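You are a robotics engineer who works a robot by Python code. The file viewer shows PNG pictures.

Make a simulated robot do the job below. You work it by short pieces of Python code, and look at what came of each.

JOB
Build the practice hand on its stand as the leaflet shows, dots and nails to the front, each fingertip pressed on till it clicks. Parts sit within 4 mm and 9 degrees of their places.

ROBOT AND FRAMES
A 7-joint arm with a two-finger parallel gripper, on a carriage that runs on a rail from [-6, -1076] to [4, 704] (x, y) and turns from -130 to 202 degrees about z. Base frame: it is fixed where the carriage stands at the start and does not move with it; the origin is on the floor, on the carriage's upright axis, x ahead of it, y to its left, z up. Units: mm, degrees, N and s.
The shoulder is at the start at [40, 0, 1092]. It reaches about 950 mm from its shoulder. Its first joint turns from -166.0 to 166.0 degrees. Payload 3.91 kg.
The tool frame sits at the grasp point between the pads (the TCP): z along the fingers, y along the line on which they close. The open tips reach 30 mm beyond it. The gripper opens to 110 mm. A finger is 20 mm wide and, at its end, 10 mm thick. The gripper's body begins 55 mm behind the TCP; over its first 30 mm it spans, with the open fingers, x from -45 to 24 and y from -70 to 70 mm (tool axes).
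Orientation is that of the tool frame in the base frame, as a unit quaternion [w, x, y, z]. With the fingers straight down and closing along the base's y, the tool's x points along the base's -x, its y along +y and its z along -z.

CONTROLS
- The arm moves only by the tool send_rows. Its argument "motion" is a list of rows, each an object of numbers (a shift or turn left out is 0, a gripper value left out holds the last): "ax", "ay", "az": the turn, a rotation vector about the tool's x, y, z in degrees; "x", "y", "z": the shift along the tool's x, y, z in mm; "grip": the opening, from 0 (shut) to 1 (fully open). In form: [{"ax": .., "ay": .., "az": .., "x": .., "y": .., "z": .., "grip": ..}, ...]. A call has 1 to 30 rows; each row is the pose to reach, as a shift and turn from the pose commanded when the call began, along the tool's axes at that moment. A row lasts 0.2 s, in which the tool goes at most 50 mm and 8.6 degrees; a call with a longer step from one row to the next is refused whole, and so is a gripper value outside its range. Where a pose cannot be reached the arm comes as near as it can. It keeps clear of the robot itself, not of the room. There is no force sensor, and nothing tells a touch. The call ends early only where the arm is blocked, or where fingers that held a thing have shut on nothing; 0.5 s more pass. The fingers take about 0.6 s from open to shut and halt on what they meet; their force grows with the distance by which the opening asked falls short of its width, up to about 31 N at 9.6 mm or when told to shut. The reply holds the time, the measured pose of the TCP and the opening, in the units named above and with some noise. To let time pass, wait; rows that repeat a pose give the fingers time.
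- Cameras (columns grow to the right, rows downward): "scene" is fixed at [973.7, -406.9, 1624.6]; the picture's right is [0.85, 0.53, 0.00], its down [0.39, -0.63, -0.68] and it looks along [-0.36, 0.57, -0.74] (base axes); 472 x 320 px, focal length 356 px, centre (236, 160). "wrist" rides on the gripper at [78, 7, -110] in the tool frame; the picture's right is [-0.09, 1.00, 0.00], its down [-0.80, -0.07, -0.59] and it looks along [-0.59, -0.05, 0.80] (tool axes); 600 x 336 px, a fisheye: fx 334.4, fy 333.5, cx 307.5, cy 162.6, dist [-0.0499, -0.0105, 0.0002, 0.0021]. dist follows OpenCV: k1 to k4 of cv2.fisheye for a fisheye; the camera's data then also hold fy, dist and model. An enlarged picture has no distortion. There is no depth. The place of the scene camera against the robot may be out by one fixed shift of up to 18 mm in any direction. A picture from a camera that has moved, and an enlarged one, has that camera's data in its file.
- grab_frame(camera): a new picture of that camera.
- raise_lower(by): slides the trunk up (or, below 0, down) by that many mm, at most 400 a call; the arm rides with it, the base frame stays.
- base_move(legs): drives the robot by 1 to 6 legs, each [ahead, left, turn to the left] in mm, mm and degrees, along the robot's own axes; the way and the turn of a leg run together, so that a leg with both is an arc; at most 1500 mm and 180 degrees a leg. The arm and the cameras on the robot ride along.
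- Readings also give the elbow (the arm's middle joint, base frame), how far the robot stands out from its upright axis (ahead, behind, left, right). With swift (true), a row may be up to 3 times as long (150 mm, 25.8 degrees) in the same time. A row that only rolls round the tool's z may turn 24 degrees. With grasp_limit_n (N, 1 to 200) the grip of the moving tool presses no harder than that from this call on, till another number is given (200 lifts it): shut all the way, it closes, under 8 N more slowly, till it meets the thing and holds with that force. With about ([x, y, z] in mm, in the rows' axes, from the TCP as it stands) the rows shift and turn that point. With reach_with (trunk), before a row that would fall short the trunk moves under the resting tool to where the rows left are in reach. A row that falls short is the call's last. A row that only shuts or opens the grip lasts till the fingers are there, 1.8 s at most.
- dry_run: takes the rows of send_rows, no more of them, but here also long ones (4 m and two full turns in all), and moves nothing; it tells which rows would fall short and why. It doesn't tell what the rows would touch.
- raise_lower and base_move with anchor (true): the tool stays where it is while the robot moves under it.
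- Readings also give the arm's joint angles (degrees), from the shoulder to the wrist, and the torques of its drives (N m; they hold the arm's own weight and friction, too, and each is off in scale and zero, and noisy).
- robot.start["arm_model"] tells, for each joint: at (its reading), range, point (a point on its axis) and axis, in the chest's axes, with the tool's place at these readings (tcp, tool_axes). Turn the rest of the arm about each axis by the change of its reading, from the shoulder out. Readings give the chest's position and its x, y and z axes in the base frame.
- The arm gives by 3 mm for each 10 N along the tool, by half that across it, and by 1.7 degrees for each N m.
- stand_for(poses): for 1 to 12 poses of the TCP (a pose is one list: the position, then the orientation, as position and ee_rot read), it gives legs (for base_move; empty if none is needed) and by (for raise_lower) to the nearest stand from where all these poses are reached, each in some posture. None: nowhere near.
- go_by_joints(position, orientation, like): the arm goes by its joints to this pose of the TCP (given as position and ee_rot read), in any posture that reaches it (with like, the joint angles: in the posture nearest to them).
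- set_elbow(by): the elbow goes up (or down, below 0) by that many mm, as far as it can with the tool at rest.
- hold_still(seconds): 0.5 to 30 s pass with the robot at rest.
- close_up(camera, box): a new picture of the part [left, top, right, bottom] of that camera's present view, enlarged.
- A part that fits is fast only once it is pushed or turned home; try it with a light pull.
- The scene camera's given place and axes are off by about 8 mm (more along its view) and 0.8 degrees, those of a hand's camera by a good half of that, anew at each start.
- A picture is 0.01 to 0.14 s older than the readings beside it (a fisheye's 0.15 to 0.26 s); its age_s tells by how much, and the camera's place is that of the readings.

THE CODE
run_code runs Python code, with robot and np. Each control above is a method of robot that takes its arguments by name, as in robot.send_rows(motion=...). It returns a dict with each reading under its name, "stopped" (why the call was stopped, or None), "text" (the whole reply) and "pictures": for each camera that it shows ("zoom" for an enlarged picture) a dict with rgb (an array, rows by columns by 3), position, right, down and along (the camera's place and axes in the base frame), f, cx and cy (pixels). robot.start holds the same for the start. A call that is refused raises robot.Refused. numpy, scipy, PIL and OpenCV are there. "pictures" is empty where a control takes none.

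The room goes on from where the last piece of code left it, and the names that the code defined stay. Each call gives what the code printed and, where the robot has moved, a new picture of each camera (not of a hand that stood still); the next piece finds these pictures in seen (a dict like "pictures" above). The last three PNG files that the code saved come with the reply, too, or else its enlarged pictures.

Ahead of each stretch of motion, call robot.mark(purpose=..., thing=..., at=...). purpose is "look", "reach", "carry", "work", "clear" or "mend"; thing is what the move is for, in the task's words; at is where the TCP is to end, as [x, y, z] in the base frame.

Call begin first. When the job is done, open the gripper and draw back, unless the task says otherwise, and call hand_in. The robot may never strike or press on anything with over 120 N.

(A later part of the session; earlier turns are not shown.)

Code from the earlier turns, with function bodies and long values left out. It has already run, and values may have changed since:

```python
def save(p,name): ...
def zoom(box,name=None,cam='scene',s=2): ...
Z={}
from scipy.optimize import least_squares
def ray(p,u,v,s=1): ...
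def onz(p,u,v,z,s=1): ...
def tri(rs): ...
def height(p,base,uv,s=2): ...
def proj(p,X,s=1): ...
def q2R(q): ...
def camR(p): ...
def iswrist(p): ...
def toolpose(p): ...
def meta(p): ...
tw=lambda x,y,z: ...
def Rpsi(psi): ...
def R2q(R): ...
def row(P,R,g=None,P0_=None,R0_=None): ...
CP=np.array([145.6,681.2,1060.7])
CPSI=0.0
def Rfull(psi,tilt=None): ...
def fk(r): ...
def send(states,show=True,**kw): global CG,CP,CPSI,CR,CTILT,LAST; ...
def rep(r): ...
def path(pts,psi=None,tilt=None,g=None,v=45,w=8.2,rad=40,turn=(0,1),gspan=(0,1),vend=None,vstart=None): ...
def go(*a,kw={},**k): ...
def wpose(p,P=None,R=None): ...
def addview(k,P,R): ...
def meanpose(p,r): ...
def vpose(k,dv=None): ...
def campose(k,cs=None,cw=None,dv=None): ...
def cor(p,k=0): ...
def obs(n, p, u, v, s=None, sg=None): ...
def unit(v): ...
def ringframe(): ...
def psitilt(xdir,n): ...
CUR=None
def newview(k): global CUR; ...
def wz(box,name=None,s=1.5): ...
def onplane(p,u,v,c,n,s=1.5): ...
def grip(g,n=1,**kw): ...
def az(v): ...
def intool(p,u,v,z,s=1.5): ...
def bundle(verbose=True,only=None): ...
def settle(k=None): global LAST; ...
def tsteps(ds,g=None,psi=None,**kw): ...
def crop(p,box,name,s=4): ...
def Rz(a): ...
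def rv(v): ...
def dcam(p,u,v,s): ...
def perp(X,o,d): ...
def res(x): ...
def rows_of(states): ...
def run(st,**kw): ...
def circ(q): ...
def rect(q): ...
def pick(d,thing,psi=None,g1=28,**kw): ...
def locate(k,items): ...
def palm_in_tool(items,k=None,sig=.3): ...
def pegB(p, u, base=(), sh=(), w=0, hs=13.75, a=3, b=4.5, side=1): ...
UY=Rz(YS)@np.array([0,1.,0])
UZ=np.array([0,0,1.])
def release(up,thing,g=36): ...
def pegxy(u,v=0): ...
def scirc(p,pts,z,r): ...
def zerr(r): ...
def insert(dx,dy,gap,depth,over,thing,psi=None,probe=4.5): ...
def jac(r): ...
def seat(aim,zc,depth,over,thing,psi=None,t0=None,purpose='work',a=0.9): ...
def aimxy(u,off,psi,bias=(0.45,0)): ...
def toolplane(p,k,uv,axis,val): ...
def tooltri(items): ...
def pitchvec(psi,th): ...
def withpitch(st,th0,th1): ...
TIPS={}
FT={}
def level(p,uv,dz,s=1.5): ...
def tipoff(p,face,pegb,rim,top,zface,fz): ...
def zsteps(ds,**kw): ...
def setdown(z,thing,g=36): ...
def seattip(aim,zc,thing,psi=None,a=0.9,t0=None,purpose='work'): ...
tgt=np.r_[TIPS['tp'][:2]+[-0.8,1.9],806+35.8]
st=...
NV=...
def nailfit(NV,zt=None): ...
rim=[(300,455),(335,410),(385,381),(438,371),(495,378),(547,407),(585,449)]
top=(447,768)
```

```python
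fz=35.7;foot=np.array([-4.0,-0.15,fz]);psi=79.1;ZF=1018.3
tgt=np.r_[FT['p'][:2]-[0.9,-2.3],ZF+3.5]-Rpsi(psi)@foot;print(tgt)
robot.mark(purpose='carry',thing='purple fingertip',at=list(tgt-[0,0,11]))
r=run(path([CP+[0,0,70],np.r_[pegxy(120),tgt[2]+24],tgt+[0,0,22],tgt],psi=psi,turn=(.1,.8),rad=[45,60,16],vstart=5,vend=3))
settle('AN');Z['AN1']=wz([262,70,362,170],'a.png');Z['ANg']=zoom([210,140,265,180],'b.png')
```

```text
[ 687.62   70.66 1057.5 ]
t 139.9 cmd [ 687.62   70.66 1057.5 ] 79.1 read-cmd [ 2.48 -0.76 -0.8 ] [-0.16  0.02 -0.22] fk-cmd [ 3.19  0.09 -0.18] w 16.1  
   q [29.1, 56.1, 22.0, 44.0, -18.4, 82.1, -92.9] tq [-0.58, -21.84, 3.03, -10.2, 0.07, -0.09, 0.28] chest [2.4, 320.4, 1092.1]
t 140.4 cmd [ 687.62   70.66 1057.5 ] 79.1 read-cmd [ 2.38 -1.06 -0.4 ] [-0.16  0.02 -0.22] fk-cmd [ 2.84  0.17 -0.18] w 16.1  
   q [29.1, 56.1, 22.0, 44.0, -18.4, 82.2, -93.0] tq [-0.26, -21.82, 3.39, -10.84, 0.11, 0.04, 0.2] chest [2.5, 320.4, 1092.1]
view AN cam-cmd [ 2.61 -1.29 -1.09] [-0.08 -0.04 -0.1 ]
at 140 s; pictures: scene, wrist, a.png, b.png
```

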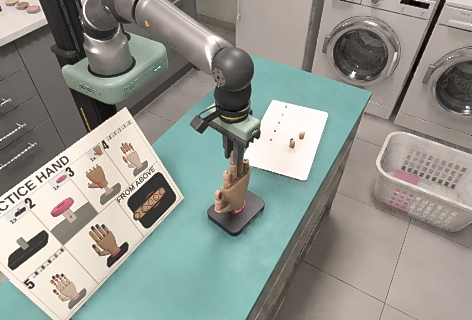

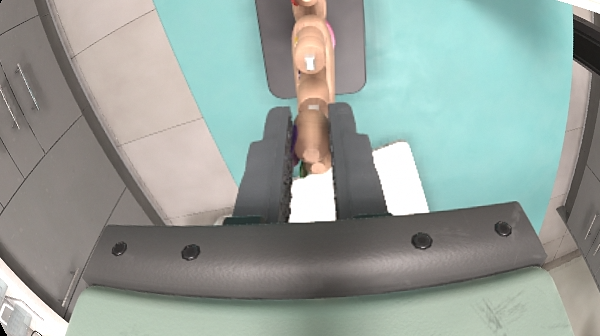

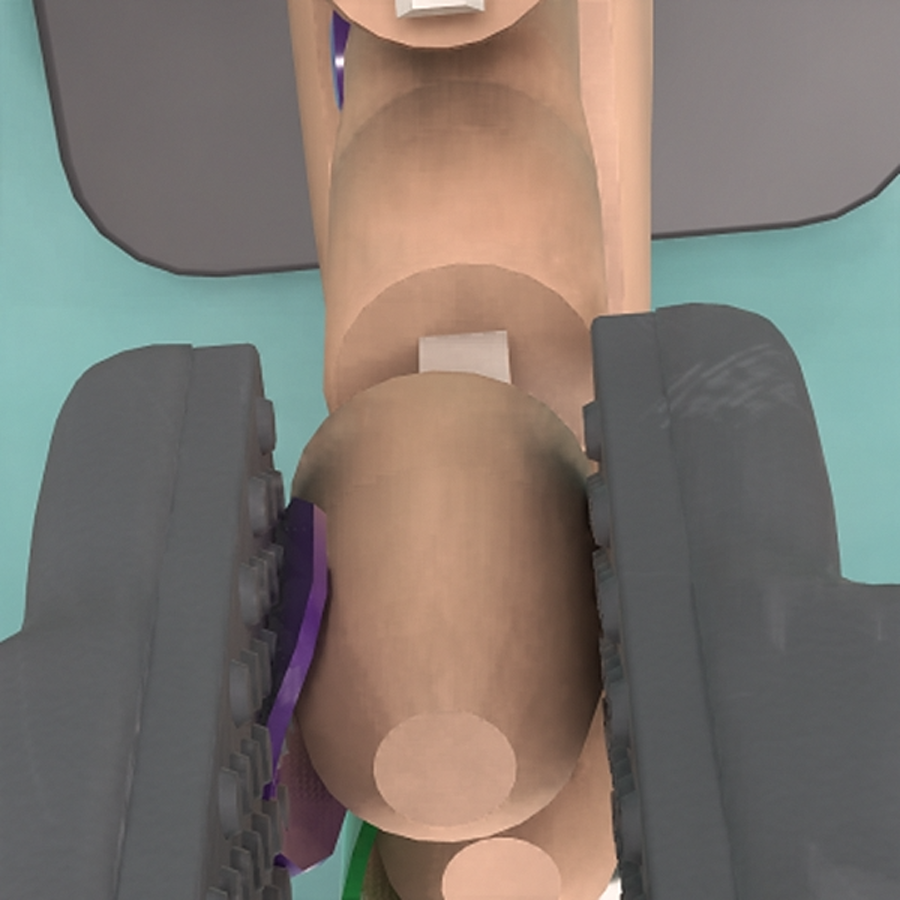

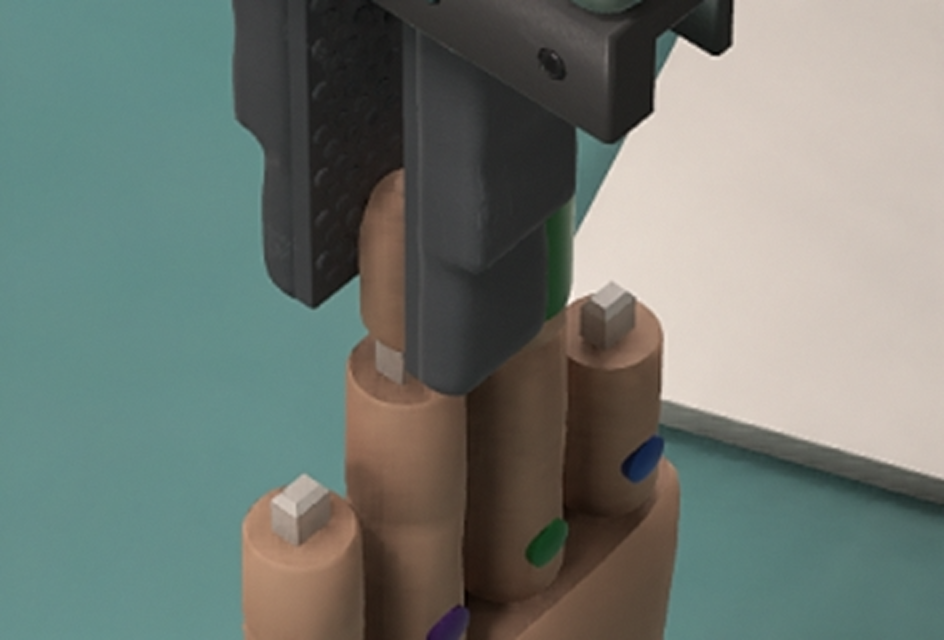

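```python
rim=[(298,456),(333,411),(383,382),(436,372),(493,379),(545,408),(583,450)];top=(445,768)
d=tipoff(Z['AN1'],[(336,370),(362,313),(410,275),(470,263),(530,277),(575,312),(592,340)],[(419,337),(507,330)],rim,top,ZF-8,fz)
def nextaim(d,mean=(1.0,-2.0),keep=.55):
    err=(vpose(CUR)[0]-CP)[:2];a=(CP+Rpsi(CPSI)@np.r_[d,0])[:2]+(1-keep)*(err-np.array(mean));print('err',err,'shift',a-CP[:2]);return a
assert np.linalg.norm(d)<3.5
ZC=ZF+fz+0.2
ok=seattip(nextaim(d),ZC,'purple fingertip')
settle('AO');Z['AO1']=wz([262,70,362,170],'a.png',s=1);Z['AOg']=zoom([210,140,265,180],'b.png')
```

```text
dz 45.5 face (array([-1.59,  1.62]), 7.69) peg [-1.77  1.61] w 5.08 yaw 0.0
dz 46.5 face (array([-2.11,  1.59]), 7.74) peg [-2.27  1.58] w 5.11 yaw 0.0
dz 47.5 face (array([-2.63,  1.56]), 7.79) peg [-2.76  1.55] w 5.14 yaw 0.0
foot (array([-4.27, -0.2 ]), 8.7) top [-3.6  -0.09  9.7 ]
offset [1.66 1.78]
err [ 2.5  -1.17] shift [-1.39 -0.92]
t 142.2 cmd [ 686.23   69.74 1049.6 ] 79.1 read-cmd [-0.73 -2.44  2.  ] [-0.1  -0.23 -0.13] fk-cmd [ 2.13 -0.3   0.51] w 16.1  
   q [29.6, 55.8, 22.0, 45.8, -18.3, 80.7, -92.9] tq [-0.06, -19.19, 2.43, -7.4, 0.1, -0.11, 0.27] chest [2.1, 320.5, 1092.1]
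probe: z lag 1.26 dtq [2.63 3.44]
t 143.1 cmd [ 686.23   69.74 1037.6 ] 79.1 read-cmd [ 1.47 -0.94  9.  ] [-0.28 -0.38 -0.13] fk-cmd [ 1.82 -0.06  7.72] w 16.1  
   q [29.8, 55.6, 22.0, 47.0, -18.3, 79.5, -92.8] tq [0.19, -13.64, 1.71, -3.29, 0.1, 0.09, 0.24] chest [2.4, 320.2, 1092.4]
TCP z 1045.95863522793 seated would be 1046.2
t 143.7 cmd [ 686.23   69.74 1037.6 ] 79.1 read-cmd [ 1.37 -1.04  9.  ] [-0.12 -0.4  -0.13] fk-cmd [ 1.38 -1.19  7.72] w 16.1  
   q [29.9, 55.6, 22.0, 47.0, -18.3, 79.5, -92.8] tq [-0.27, -13.44, 1.74, -3.62, 0.06, 0.15, 0.25] chest [2.4, 320.2, 1092.2]
view AO cam-cmd [-0.61 -1.55  7.58] [-0.06 -0.41 -0.16]
at 144 s; pictures: scene, wrist, a.png, b.png
```

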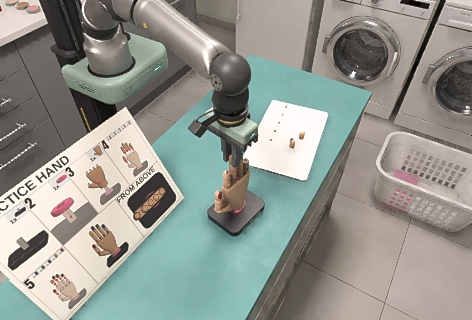

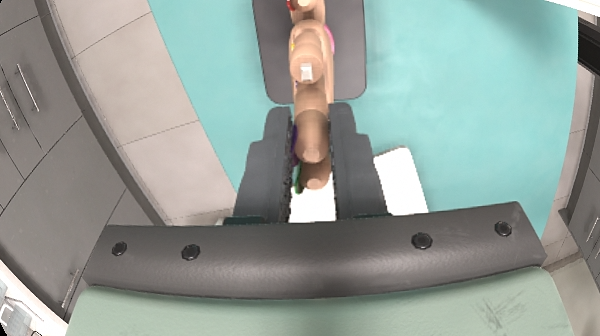

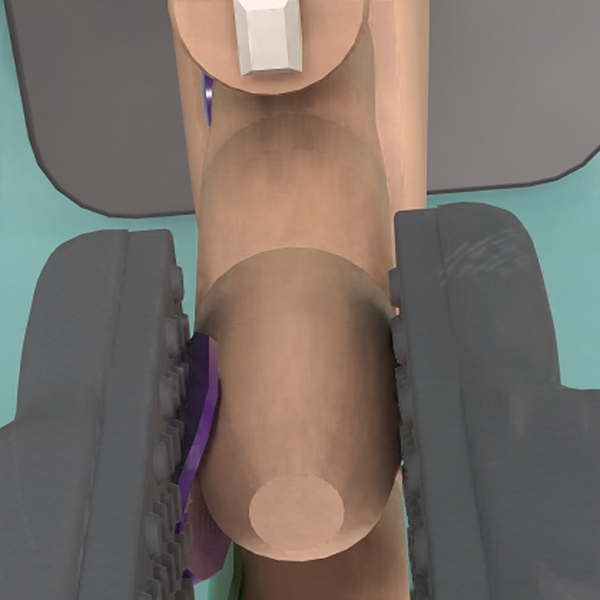

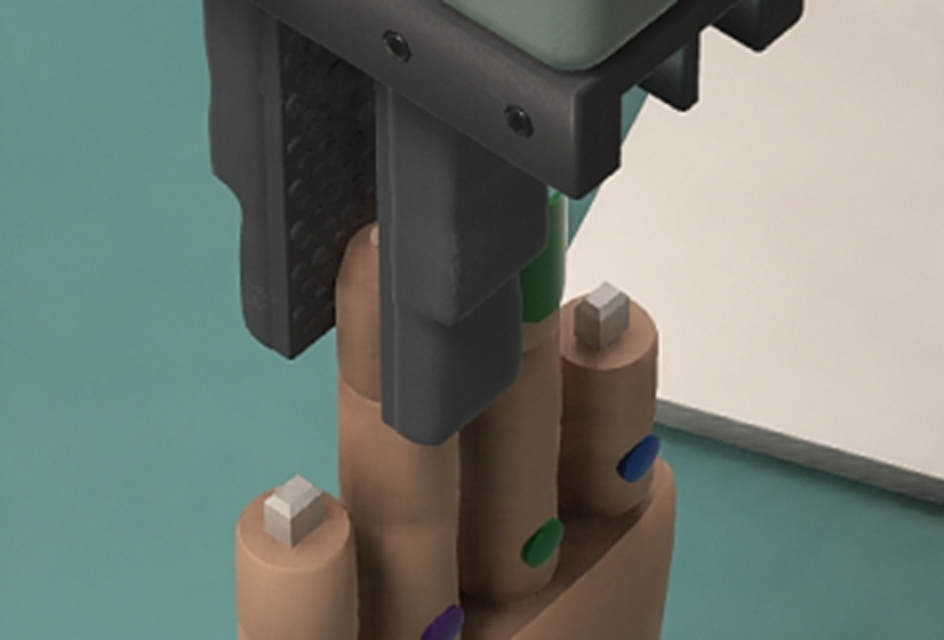

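```python
r=zsteps([5,9,11.8])
settle('AP');Z['AP1']=wz([262,70,362,170],'a.png',s=1);Z['APg']=zoom([210,140,265,180],'b.png')
```

```text
t 144.6 cmd [ 686.23   69.74 1049.4 ] 79.1 read-cmd [ 0.67 -1.34 -0.2 ] [-0.09 -0.07 -0.13] fk-cmd [ 0.69 -0.87 -0.04] w 16.1  
   q [29.7, 55.6, 21.9, 46.3, -18.3, 80.5, -92.9] tq [0.17, -21.46, 3.62, -10.28, 0.16, 0.15, 0.2] chest [1.7, 319.4, 1091.8]
t 145.1 cmd [ 686.23   69.74 1049.4 ] 79.1 read-cmd [ 0.77 -1.44 -0.2 ] [-0.09 -0.07 -0.13] fk-cmd [ 1.   -1.17  0.56] w 16.1  
   q [29.7, 55.6, 21.9, 46.2, -18.3, 80.5, -92.9] tq [-0.17, -21.5, 3.55, -10.67, 0.08, 0.04, 0.24] chest [1.7, 319.4, 1091.8]
view AP cam-cmd [ 1.46 -1.52 -0.32] [-0.06 -0.15 -0.06]
at 145 s; pictures: scene, wrist, a.png, b.png
```

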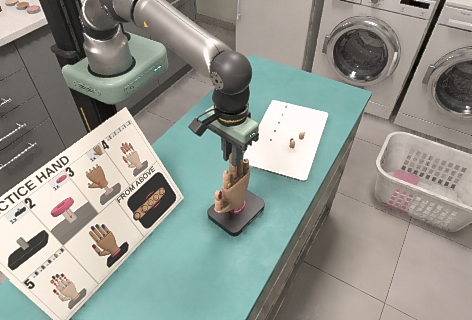

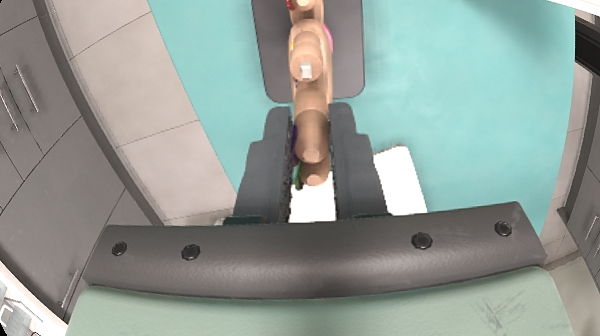

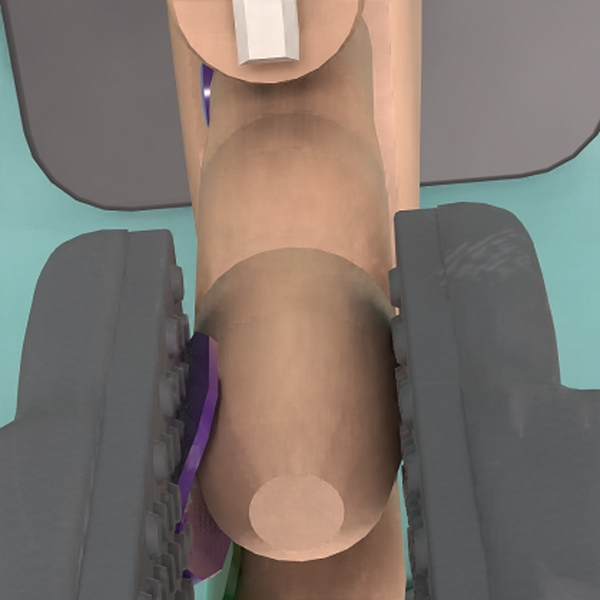

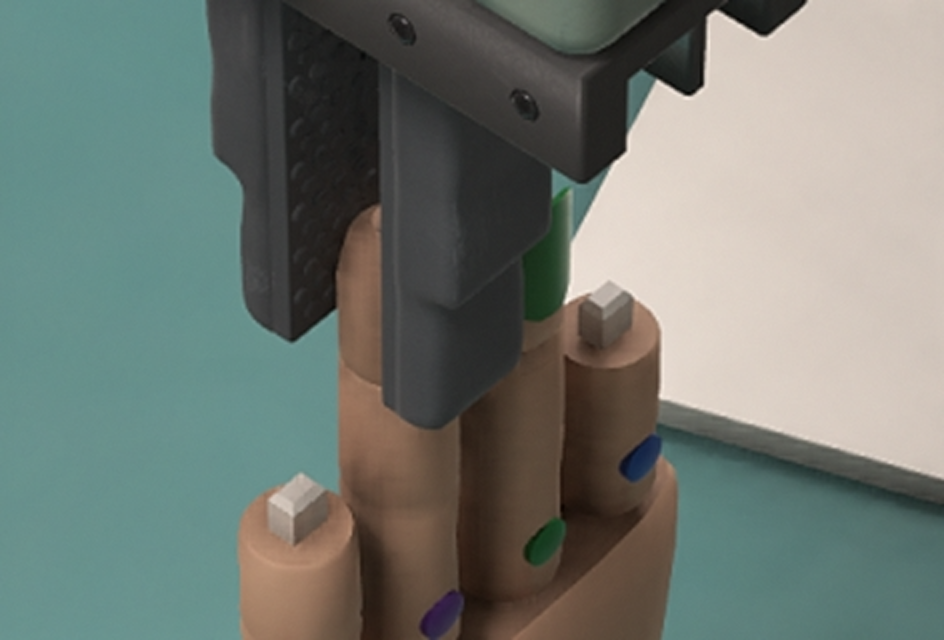

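```python
setdown(1044.6,'purple fingertip',g=38)
tgt=np.r_[TIPS['ty'][:2]+[-0.9,2.0],806+35.6]
robot.mark(purpose='reach',thing='yellow fingertip',at=list(tgt))
st=path([CP+UZ*28+UY*12,CP+UZ*26+UY*75,tgt+[0,-50,100],tgt+[0,0,55],tgt],psi=99.8,g=30,turn=(.25,.75),gspan=(.5,.8),rad=[18,30,40,20],vstart=8,vend=2);st.append(st[-1][:3]+(0,))
r=run(st)
newview('AQ');Z['AQ1']=wz([262,70,362,170],'a.png');Z['AQg']=zoom([200,145,270,215],'c.png')
```

```text
t 145.8 cmd [ 686.23   69.74 1044.6 ] 79.1 read-cmd [-0.23 -2.54  1.8 ] [-0.02 -0.16 -0.13] fk-cmd [ 0.89 -0.46  1.16] w 16.1  
   q [29.8, 55.6, 21.9, 46.9, -18.2, 79.8, -92.8] tq [0.26, -19.95, 3.54, -8.86, 0.16, 0.11, 0.25] chest [1.5, 319.4, 1091.9]
t 150.3 cmd [727.48 444.58 841.6 ] 99.8 read-cmd [ 2.32 -3.58  0.8 ] [ 0.07  0.09 -0.31] fk-cmd [ 1.64 -3.11  0.09] w 15.9  
   q [-0.2, 70.5, 23.6, 51.7, -25.3, 61.9, -78.6] tq [0.22, -22.93, 4.12, -9.18, 0.19, 0.04, 0.18] chest [1.7, 319.4, 1091.7]
view AQ cam-cmd [ 0.73 -3.57 -0.67] [ 0.01  0.09 -0.34]
at 150 s; pictures: scene, wrist, a.png, c.png
```

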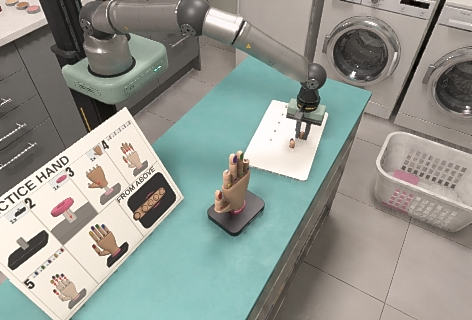

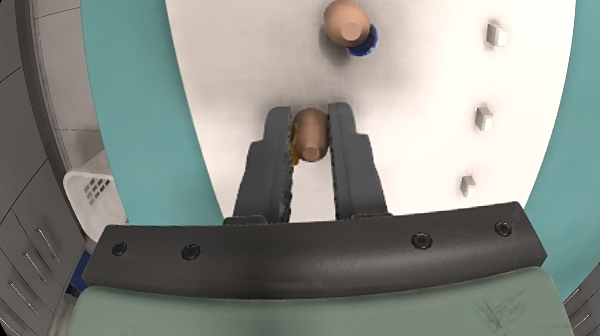

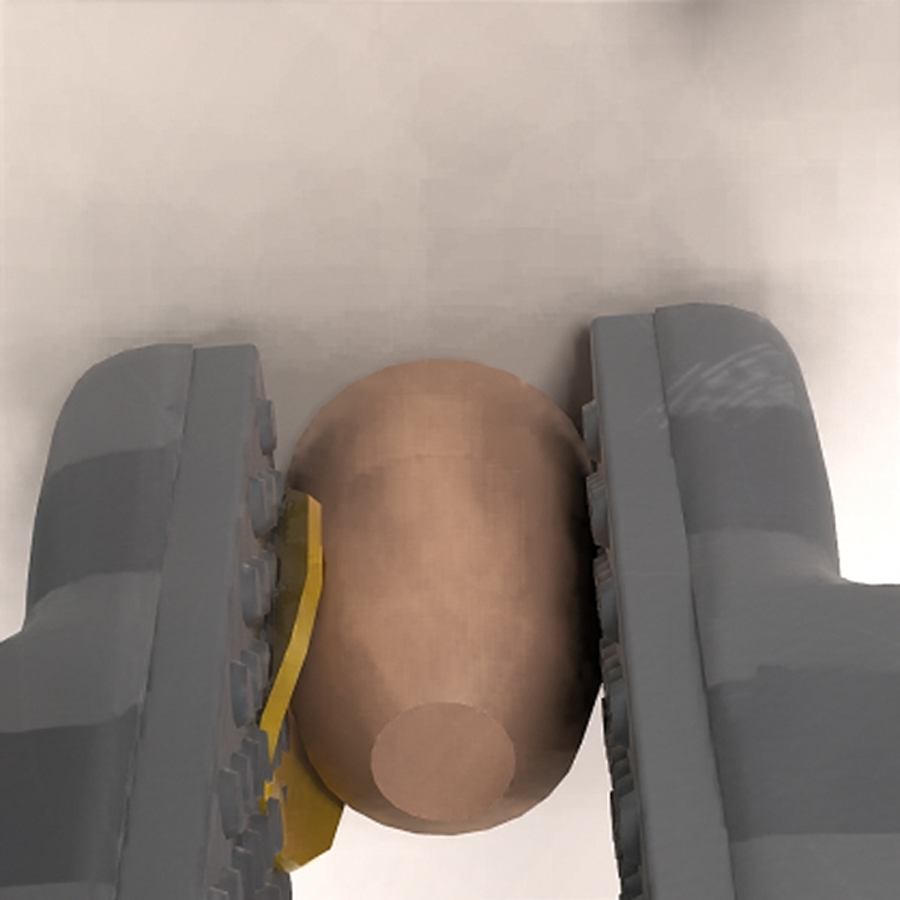

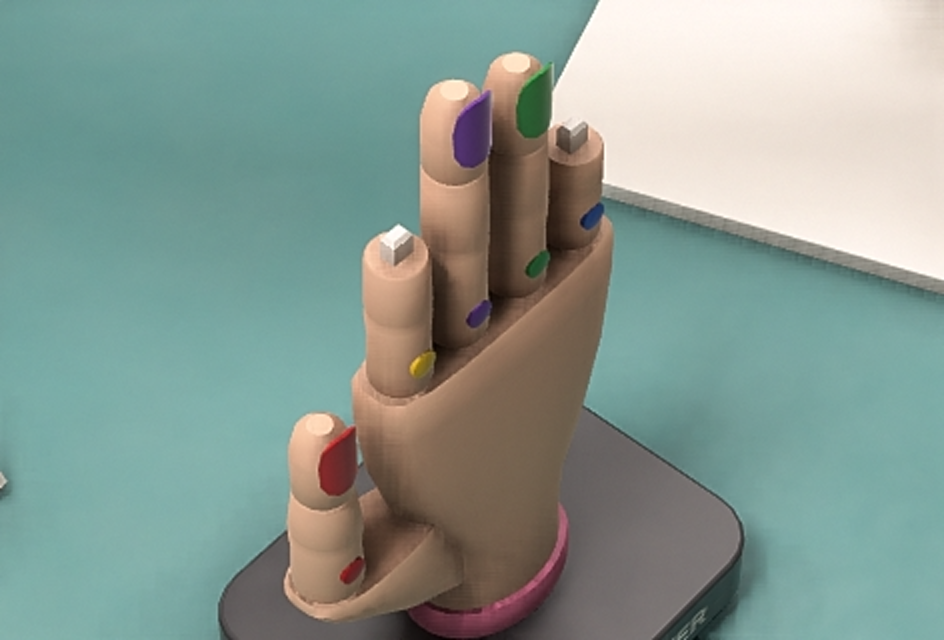

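```python
Z['AQ2']=wz([315,0,385,64],'c.png',s=1.5)
rim=[(296,443),(331,398),(381,368),(436,358),(493,365),(545,394),(582,437)];top=(443,761)
print(vpose('AQ')[0][2]-806.2)
fz=35.1;f=circ([level(Z['AQ1'],uv,fz) for uv in rim]);print(f,level(Z['AQ1'],top,fz-26));foot=np.r_[f[0]+[f[1]-8.4,0],fz]
print(nailfit(NV+[('y1',Z['AQ1'],1.5,top,(320,503),(331,849))]))
psi=78.7;ZF=1001.8;FT['y']=onz(cor(Z['AQg']),397,234,ZF,2)
tgt=np.r_[FT['y'][:2]-[1.4,-1.8],ZF+3.5]-Rpsi(psi)@foot;print(tgt)
robot.mark(purpose='carry',thing='yellow fingertip',at=list(tgt-[0,0,11]))
r=run(path([CP+[0,0,80],np.r_[pegxy(100),tgt[2]+48],tgt+[0,0,48]-UY*4,tgt],psi=psi,turn=(.1,.8),rad=[42,60,16],vstart=5,vend=3))
settle('AR');Z['AR1']=wz([262,70,362,170],'a.png');Z['ARg']=zoom([205,145,260,190],'b.png')
```

```text
35.463277291045415
(array([-3.15, -0.1 ]), 8.64) [-2.79 -0.11  9.1 ]
[  5.66  -6.17 -14.77   5.98   4.96  -0.21] maxres 0.17996136219611358
{'r0': 9.2, 'g0': 9.9, 'p0': 9.5, 'y0': 10.2, 'r1': 10.1, 'g1': 10.1, 'p1': 9.5, 'y1': 9.4}
[ 682.9   48.6 1040.4]
t 154.0 cmd [ 682.9   48.6 1040.4] 78.7 read-cmd [-0.  -2.6  0. ] [-0.18 -0.15  0.02] fk-cmd [ 1.   -1.08 -0.22] w 16.1  
   q [31.5, 57.4, 23.0, 44.5, -19.5, 80.8, -94.3] tq [-0.36, -21.26, 3.01, -10.56, 0.19, 0.1, 0.26] chest [1.6, 319.5, 1091.6]
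t 154.5 cmd [ 682.9   48.6 1040.4] 78.7 read-cmd [ 0.1 -2.5  0. ] [-0.18 -0.15  0.02] fk-cmd [ 1.   -2.06  0.22] w 16.1  
   q [31.5, 57.4, 22.9, 44.4, -19.5, 80.8, -94.3] tq [-0.28, -21.47, 3.5, -10.53, 0.15, 0.05, 0.26] chest [1.7, 319.4, 1091.6]
view AR cam-cmd [ 1.64 -3.09 -1.15] [-0.06 -0.06  0.02]
at 154 s; pictures: scene, wrist, c.png, a.png, b.png
```

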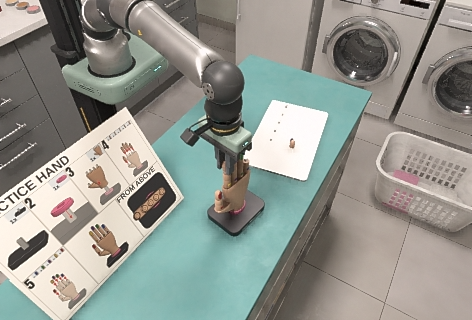

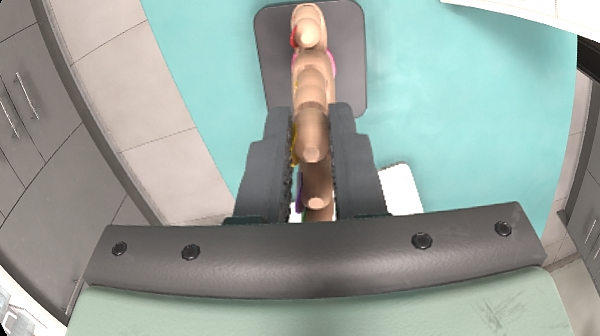

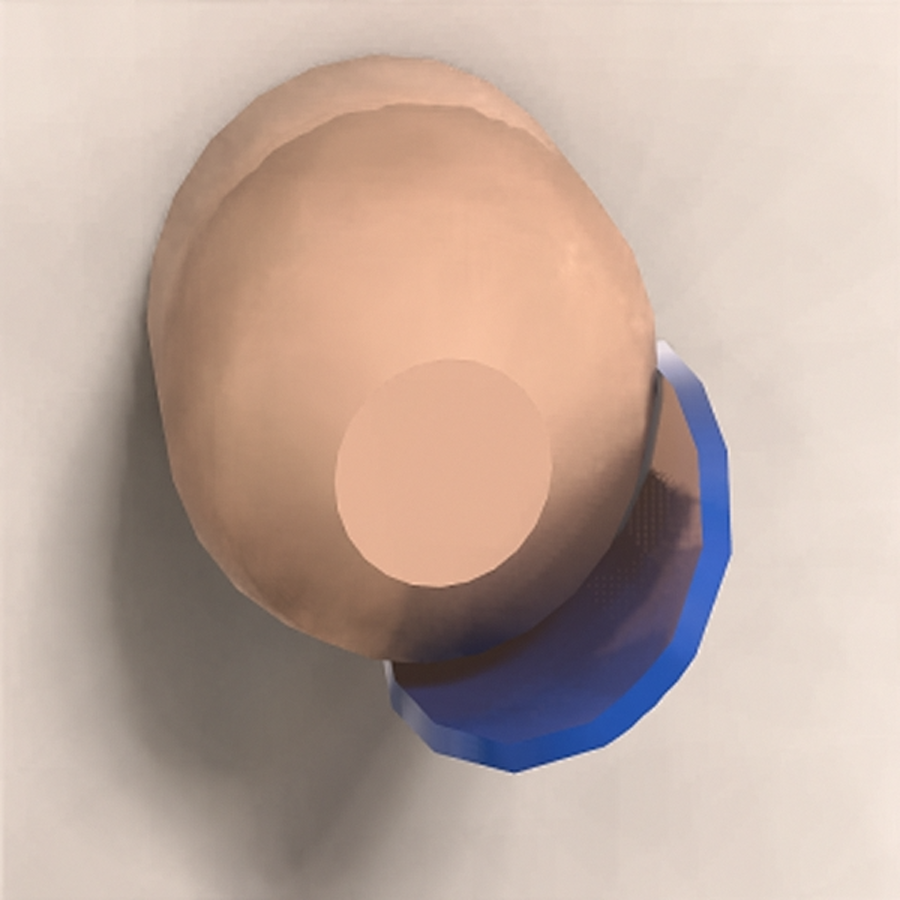

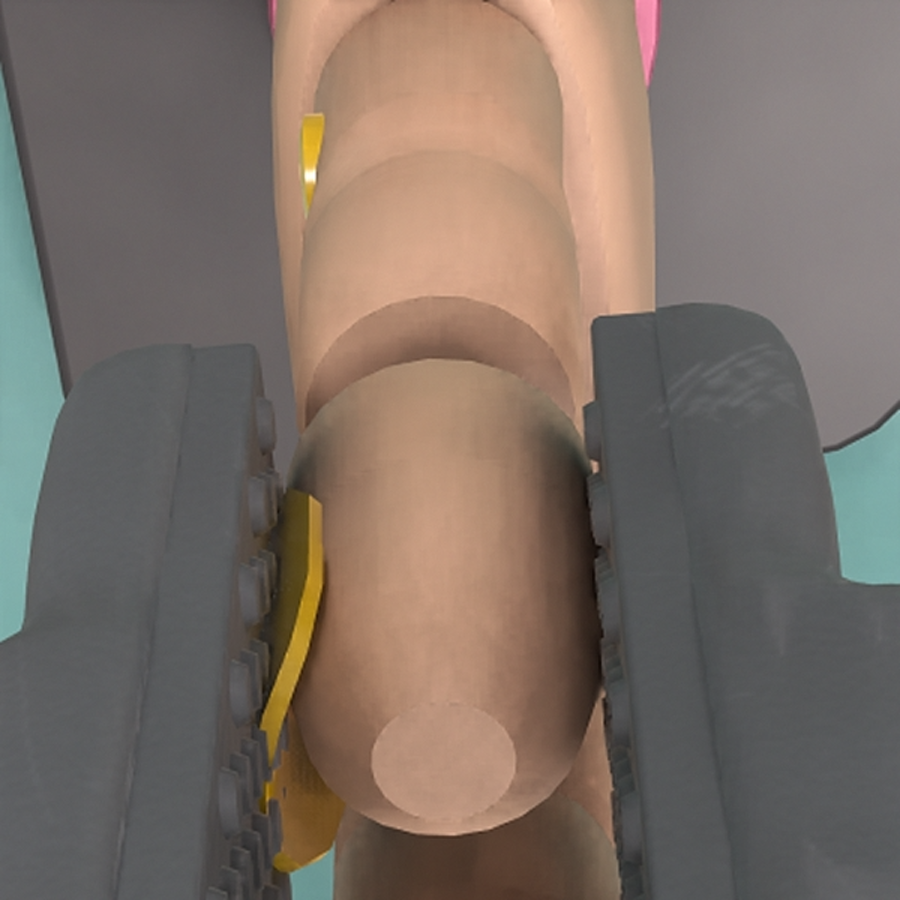

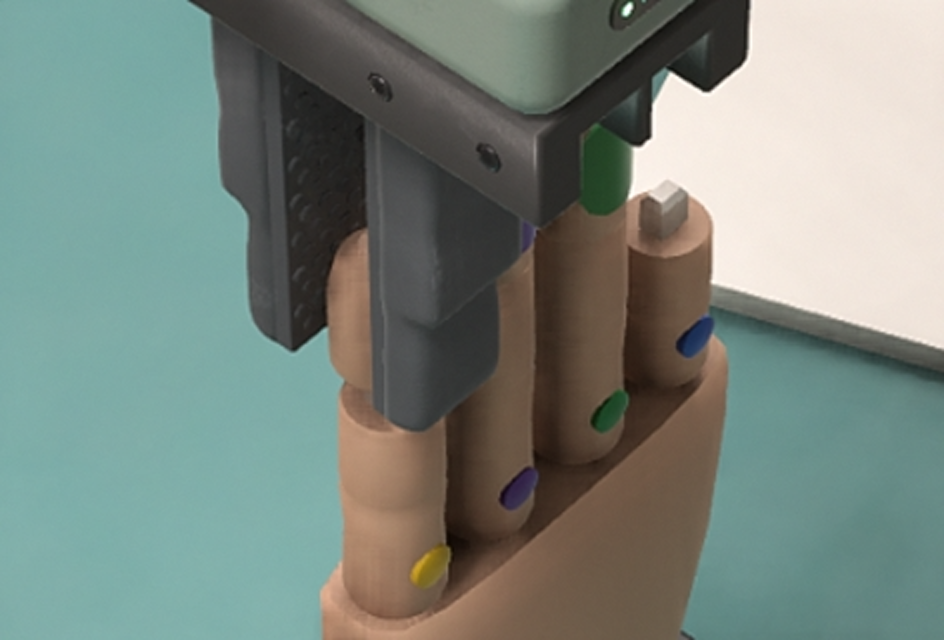

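```python
d=tipoff(Z['AR1'],[(307,400),(331,347),(378,310),(437,295),(498,307),(546,341),(570,388)],None,rim,top,ZF-8,fz)
assert np.linalg.norm(d)<3.5
ZC=ZF+fz+0.2
ok=seattip(nextaim(d),ZC,'yellow fingertip',psi=79.1)
settle('AS');Z['AS1']=wz([262,70,362,170],'a.png',s=1);Z['ASg']=zoom([205,145,260,190],'b.png')
```

```text
dz 45.0 face (array([-3.37, -0.2 ]), 7.81)
dz 46.0 face (array([-3.9 , -0.24]), 7.86)
dz 47.0 face (array([-4.43, -0.28]), 7.91)
foot (array([-3.07, -0.2 ]), 8.64) top [-2.76 -0.13  9.1 ]
offset [-1.21 -0.04]
err [ 0.87 -2.79] shift [0.21 0.82]
t 156.1 cmd [ 683.12   49.42 1032.5 ] 79.1 read-cmd [ 0.18 -2.42  2.6 ] [-0.1  -0.23 -0.38] fk-cmd [ 1.26 -0.64  2.17] w 16.1  
   q [31.5, 57.4, 22.9, 45.4, -19.5, 79.8, -94.0] tq [-0.01, -18.74, 3.45, -8.06, 0.31, -0.06, 0.24] chest [1.4, 319.4, 1091.6]
probe: z lag 2.39 dtq [2.73 2.47]
t 157.2 cmd [ 683.12   49.42 1020.5 ] 79.1 read-cmd [-0.72 -2.42  8.  ] [-0.12 -0.4  -0.38] fk-cmd [ 0.94 -2.51  6.72] w 16.1  
   q [31.7, 57.5, 22.7, 46.4, -19.6, 78.5, -93.9] tq [-0.7, -13.72, 2.71, -3.34, 0.66, -0.03, 0.19] chest [1.9, 320.0, 1091.2]
TCP z 1027.8606254049978 seated would be 1029.1
t 157.7 cmd [ 683.12   49.42 1020.5 ] 79.1 read-cmd [-0.72 -2.42  8.  ] [-0.12 -0.4  -0.38] fk-cmd [ 1.34 -1.89  8.08] w 16.1  
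   q [31.7, 57.4, 22.8, 46.4, -19.6, 78.5, -93.9] tq [-1.14, -13.77, 2.61, -3.51, 0.58, 0.12, 0.21] chest [2.0, 320.0, 1091.0]
view AS cam-cmd [-0.01 -3.15  7.03] [-0.22 -0.33 -0.43]
at 158 s; pictures: scene, wrist, a.png, b.png
```

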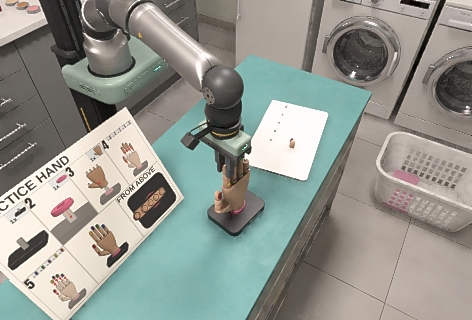

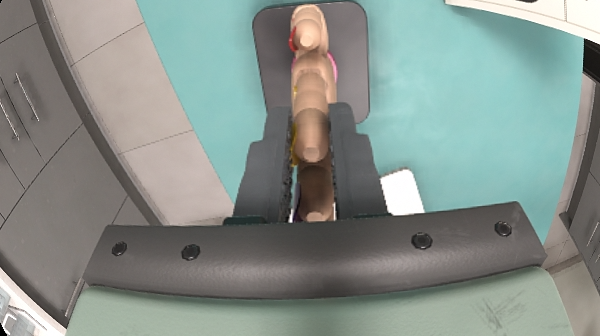

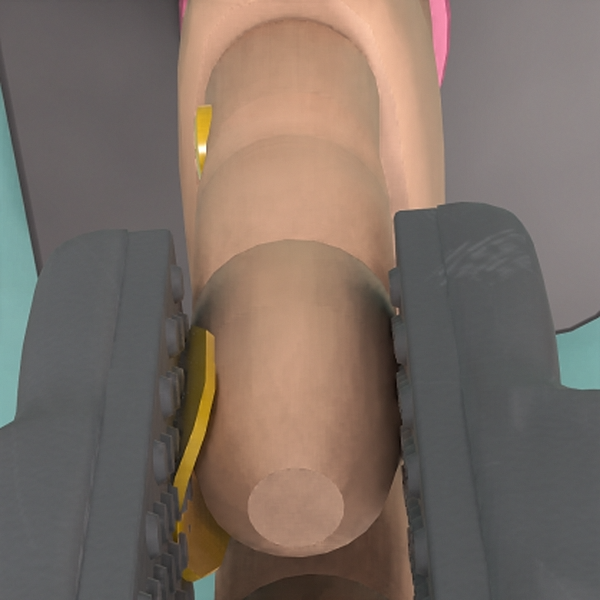

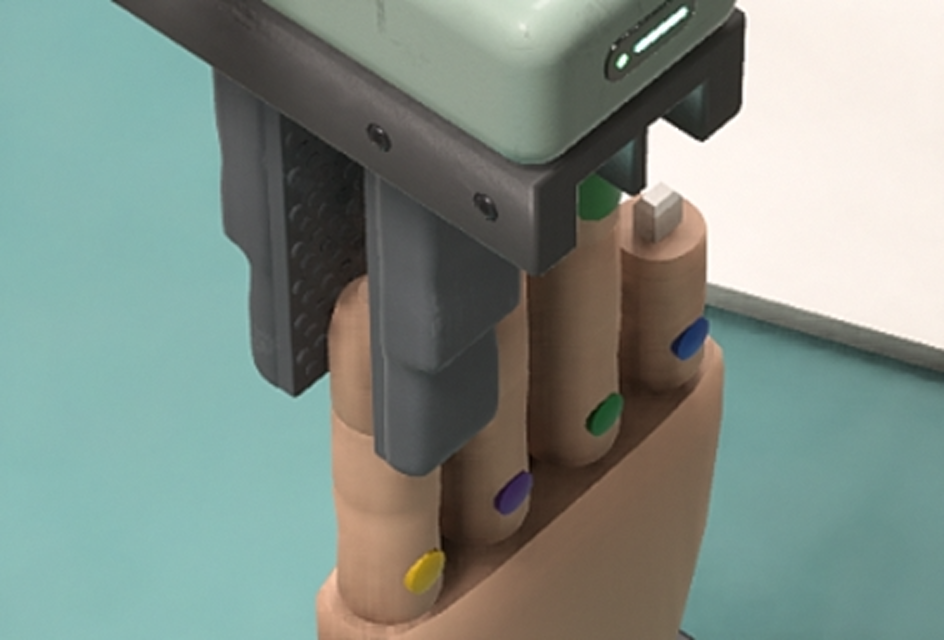

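```python
r=zsteps([5,8.5,11.3])
settle('AT');Z['AT1']=wz([262,70,362,170],'a.png',s=1);Z['ATg']=zoom([205,145,260,190],'b.png')
p=cor(Z['AQ2'])
for a_,b_,h in [((696,656),(606,747),3.7),((732,551),(514,773),2.3),((728,450),(437,753),-.2),((703,381),(391,710),-3)]:
    print(az(onz(p,*b_,832.8+h,1.5)-onz(p,*a_,832.8+h,1.5))+90)
print(onz(p,444,473,832.8,1.5),TIPS['tb'])
```

```text
t 158.6 cmd [ 683.12   49.42 1031.8 ] 79.1 read-cmd [-0.02 -2.62  0.1 ] [-0.16  0.02 -0.3 ] fk-cmd [ 0.18 -0.83  0.94] w 16.1  
   q [31.6, 57.3, 22.8, 45.9, -19.4, 79.5, -94.1] tq [0.25, -21.79, 3.69, -9.75, 0.22, -0.04, 0.22] chest [1.6, 320.5, 1091.6]
t 159.1 cmd [ 683.12   49.42 1031.8 ] 79.1 read-cmd [ 0.08 -2.72  0.1 ] [-0.18 -0.15 -0.3 ] fk-cmd [ 0.52 -0.92  0.95] w 16.1  
   q [31.6, 57.3, 22.8, 45.9, -19.4, 79.4, -94.1] tq [0.05, -21.87, 3.82, -10.46, 0.1, 0.1, 0.24] chest [1.7, 320.5, 1091.7]
view AT cam-cmd [-0.44 -2.32 -0.59] [-0.06  0.03 -0.39]
143.0586117519934
142.90652209816795
143.0519384876252
142.94632176607803
[719.19 390.43 832.8 ] [718.31 389.49 832.79]
at 159 s; pictures: scene, wrist, a.png, b.png
```

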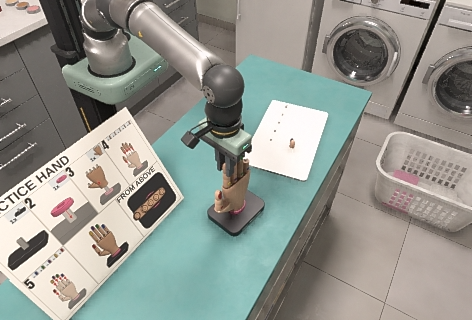

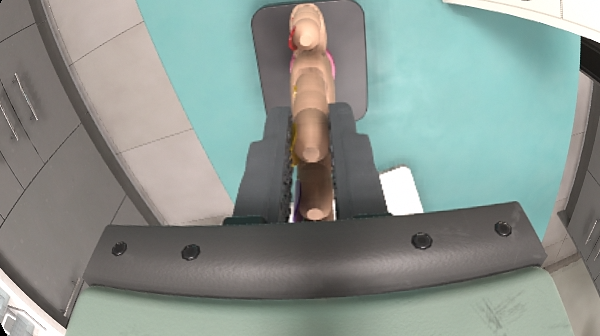

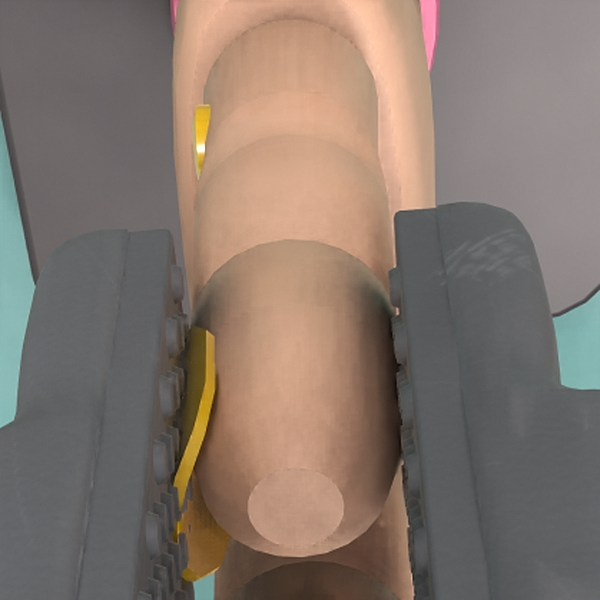

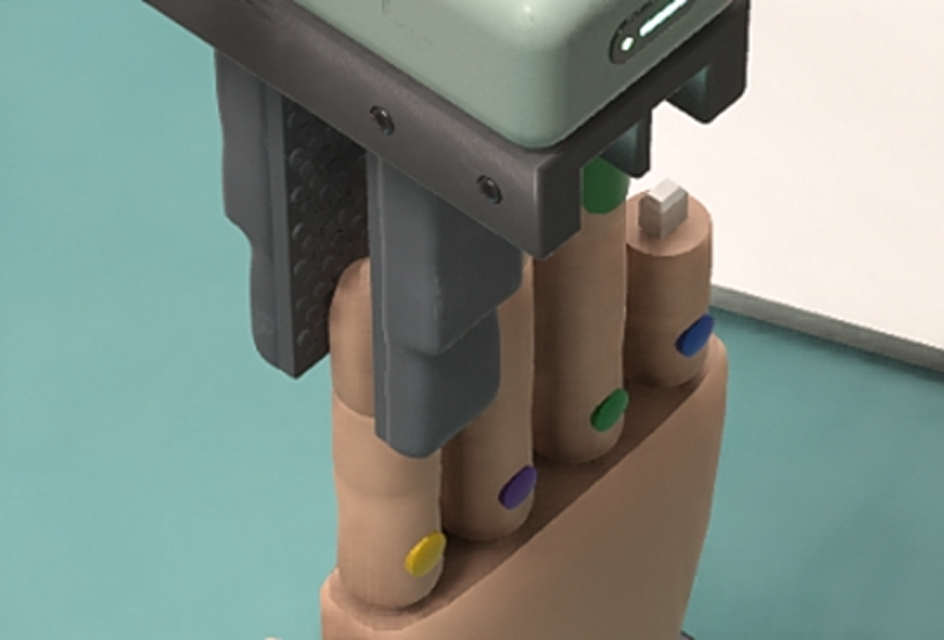

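```python
setdown(1027.0,'yellow fingertip',g=38)
tgt=np.r_[np.array([719.0,390.2])+[-1.0,2.6],806+35.6]
robot.mark(purpose='reach',thing='blue fingertip',at=list(tgt))
st=path([CP+UZ*50+UY*8,CP+UZ*48+UY*95,tgt+[0,-45,105],tgt+[0,0,55],tgt],psi=53.1,g=32,turn=(.35,.8),gspan=(.5,.8),rad=[25,30,40,20],vstart=8,vend=2);st.append(st[-1][:3]+(0,))
r=run(st)
newview('AU');Z['AU1']=wz([262,70,362,170],'a.png');Z['AUg']=zoom([200,145,270,215],'c.png')
```

```text
t 159.8 cmd [ 683.12   49.42 1027.  ] 79.1 read-cmd [-0.32 -2.02  1.6 ] [-0.18 -0.15 -0.3 ] fk-cmd [ 1.15 -0.27  1.39] w 16.1  
   q [31.5, 57.6, 22.7, 46.0, -19.4, 79.1, -94.0] tq [0.04, -19.77, 3.08, -7.99, 0.29, -0.08, 0.2] chest [1.6, 320.5, 1091.8]
t 164.4 cmd [718.  392.8 841.6] 53.1 read-cmd [ 2.1 -0.7  0.4] [ 0.15 -0.05 -0.23] fk-cmd [0.88 0.76 0.05] w 16.2  
   q [1.6, 66.3, 16.4, 58.7, -17.8, 57.2, -38.0] tq [0.1, -22.82, 3.16, -9.34, 0.17, 0.02, 0.24] chest [1.5, 319.0, 1090.9]
view AU cam-cmd [ 2.72 -0.75  0.07] [ 0.09  0.02 -0.33]
at 164 s; pictures: scene, wrist, a.png, c.png
```

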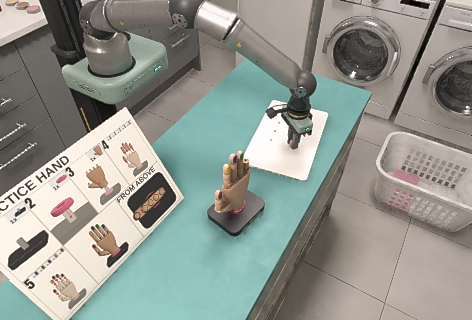

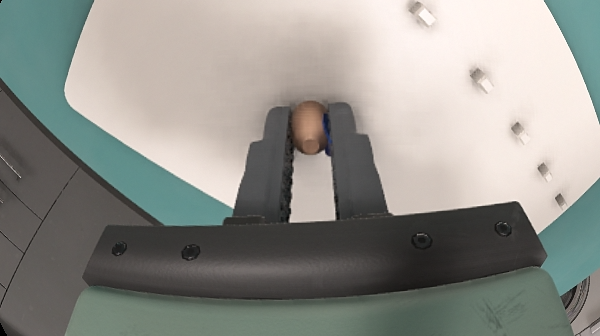

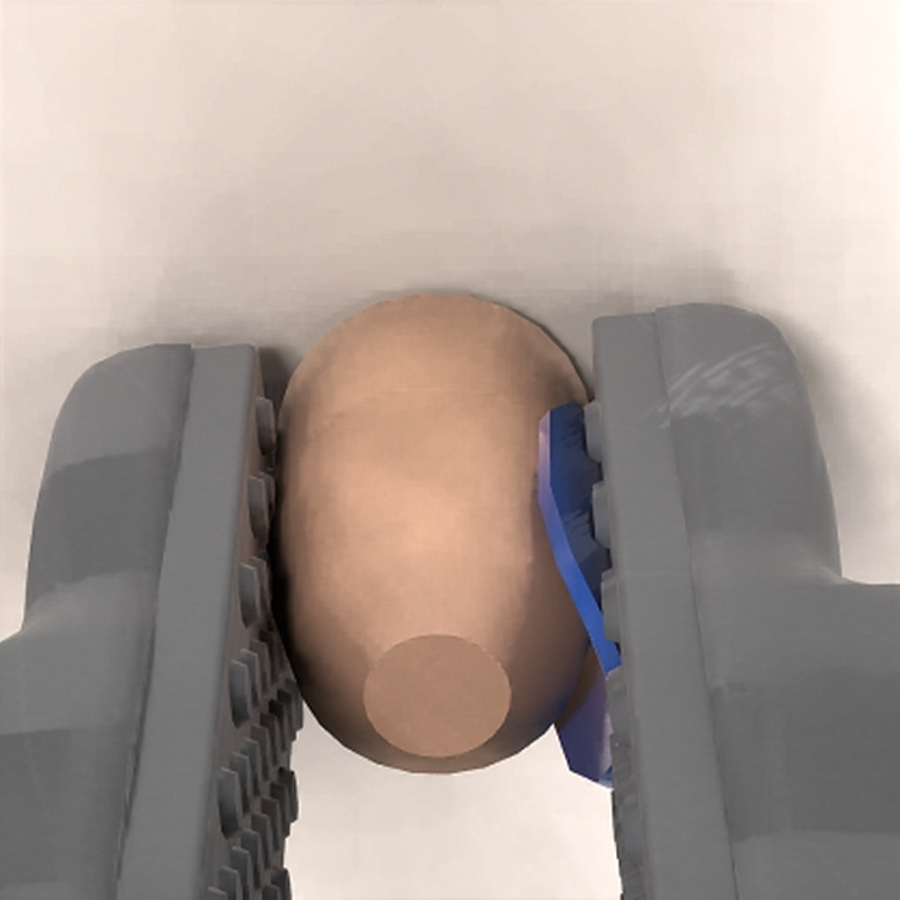

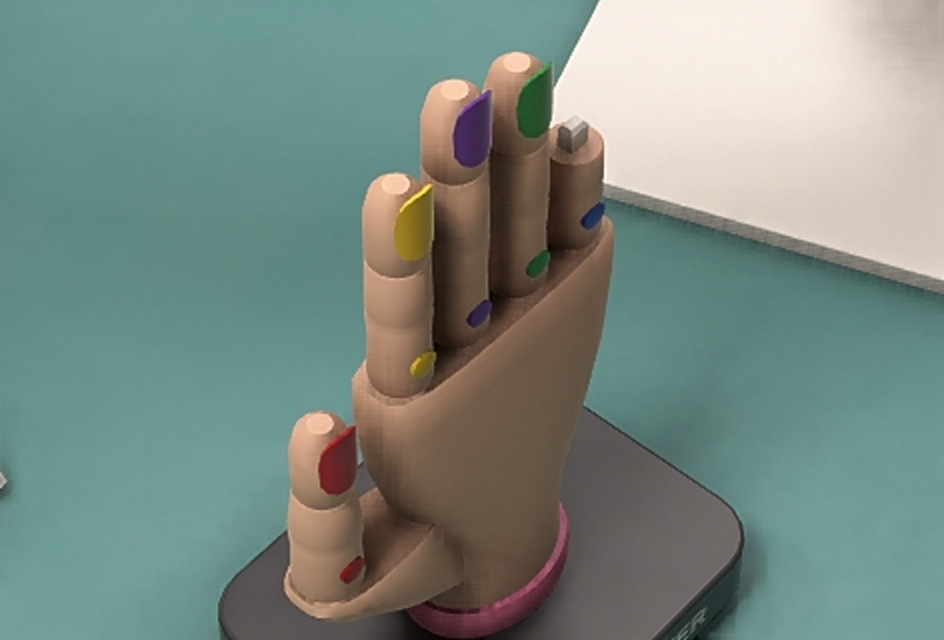

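```python
rim=[(289,378),(322,334),(372,303),(427,293),(485,302),(538,331),(577,378)];top=(437,695)
print(vpose('AU')[0][2]-806.2)
for fz in (34,35,36): print(fz,circ([level(Z['AU1'],uv,fz) for uv in rim]),level(Z['AU1'],top,fz-26),np.linalg.norm(level(Z['AU1'],(364,699),fz-26)-level(Z['AU1'],(511,691),fz-26)).round(2))
fz=35.2;f=circ([level(Z['AU1'],uv,fz) for uv in rim]);foot=np.r_[f[0]+[f[1]-8.4,0],fz]
psi=-101.0;ZF=988.2;FT['b']=onz(cor(Z['AUg']),573,124,ZF,2)
tgt=np.r_[FT['b'][:2]-[1.3,-0.6],ZF+3.5]-Rpsi(psi)@foot;print(tgt)
robot.mark(purpose='carry',thing='blue fingertip',at=list(tgt-[0,0,11]))
r=run(path([CP+[0,0,70],np.r_[pegxy(125),tgt[2]+12],tgt+[0,0,11]+UY*3,tgt],psi=psi,turn=(.06,.82),rad=[42,55,11],vstart=5,vend=3))
settle('AV');Z['AV1']=wz([262,70,362,170],'a.png');Z['AVg']=zoom([215,140,270,185],'b.png')
```

```text
35.63706556873399
34 (array([ 1.35, -0.17]), 8.47) [ 1.78 -0.01  8.  ] 6.93
35 (array([ 0.8 , -0.21]), 8.53) [ 1.11 -0.06  9.  ] 6.99
36 (array([ 0.26, -0.26]), 8.59) [ 0.44 -0.12 10.  ] 7.05
[ 696.95  116.39 1026.9 ]
t 169.6 cmd [ 696.95  116.39 1026.9 ] -101.0 read-cmd [-1.55 -0.49  0.6 ] [-0.03 -0.32 -0.12] fk-cmd [-0.28 -0.22 -0.02] w 16.2  
   q [11.1, 53.9, -14.5, 51.8, 12.2, 75.3, 78.1] tq [-0.18, -21.32, -2.38, -10.37, 0.08, -0.14, 0.25] chest [1.5, 319.1, 1090.9]
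t 170.1 cmd [ 696.95  116.39 1026.9 ] -101.0 read-cmd [-1.55 -0.39  0.9 ] [-0.03 -0.32 -0.03] fk-cmd [-0.63 -0.21  0.56] w 16.2  
   q [11.1, 53.8, -14.5, 51.9, 12.2, 75.3, 78.1] tq [-0.14, -21.43, -1.83, -10.78, 0.15, 0.03, 0.22] chest [1.5, 319.0, 1090.9]
view AV cam-cmd [-1.   -2.17  0.97] [-0.04 -0.19 -0.04]
at 170 s; pictures: scene, wrist, a.png, b.png
```

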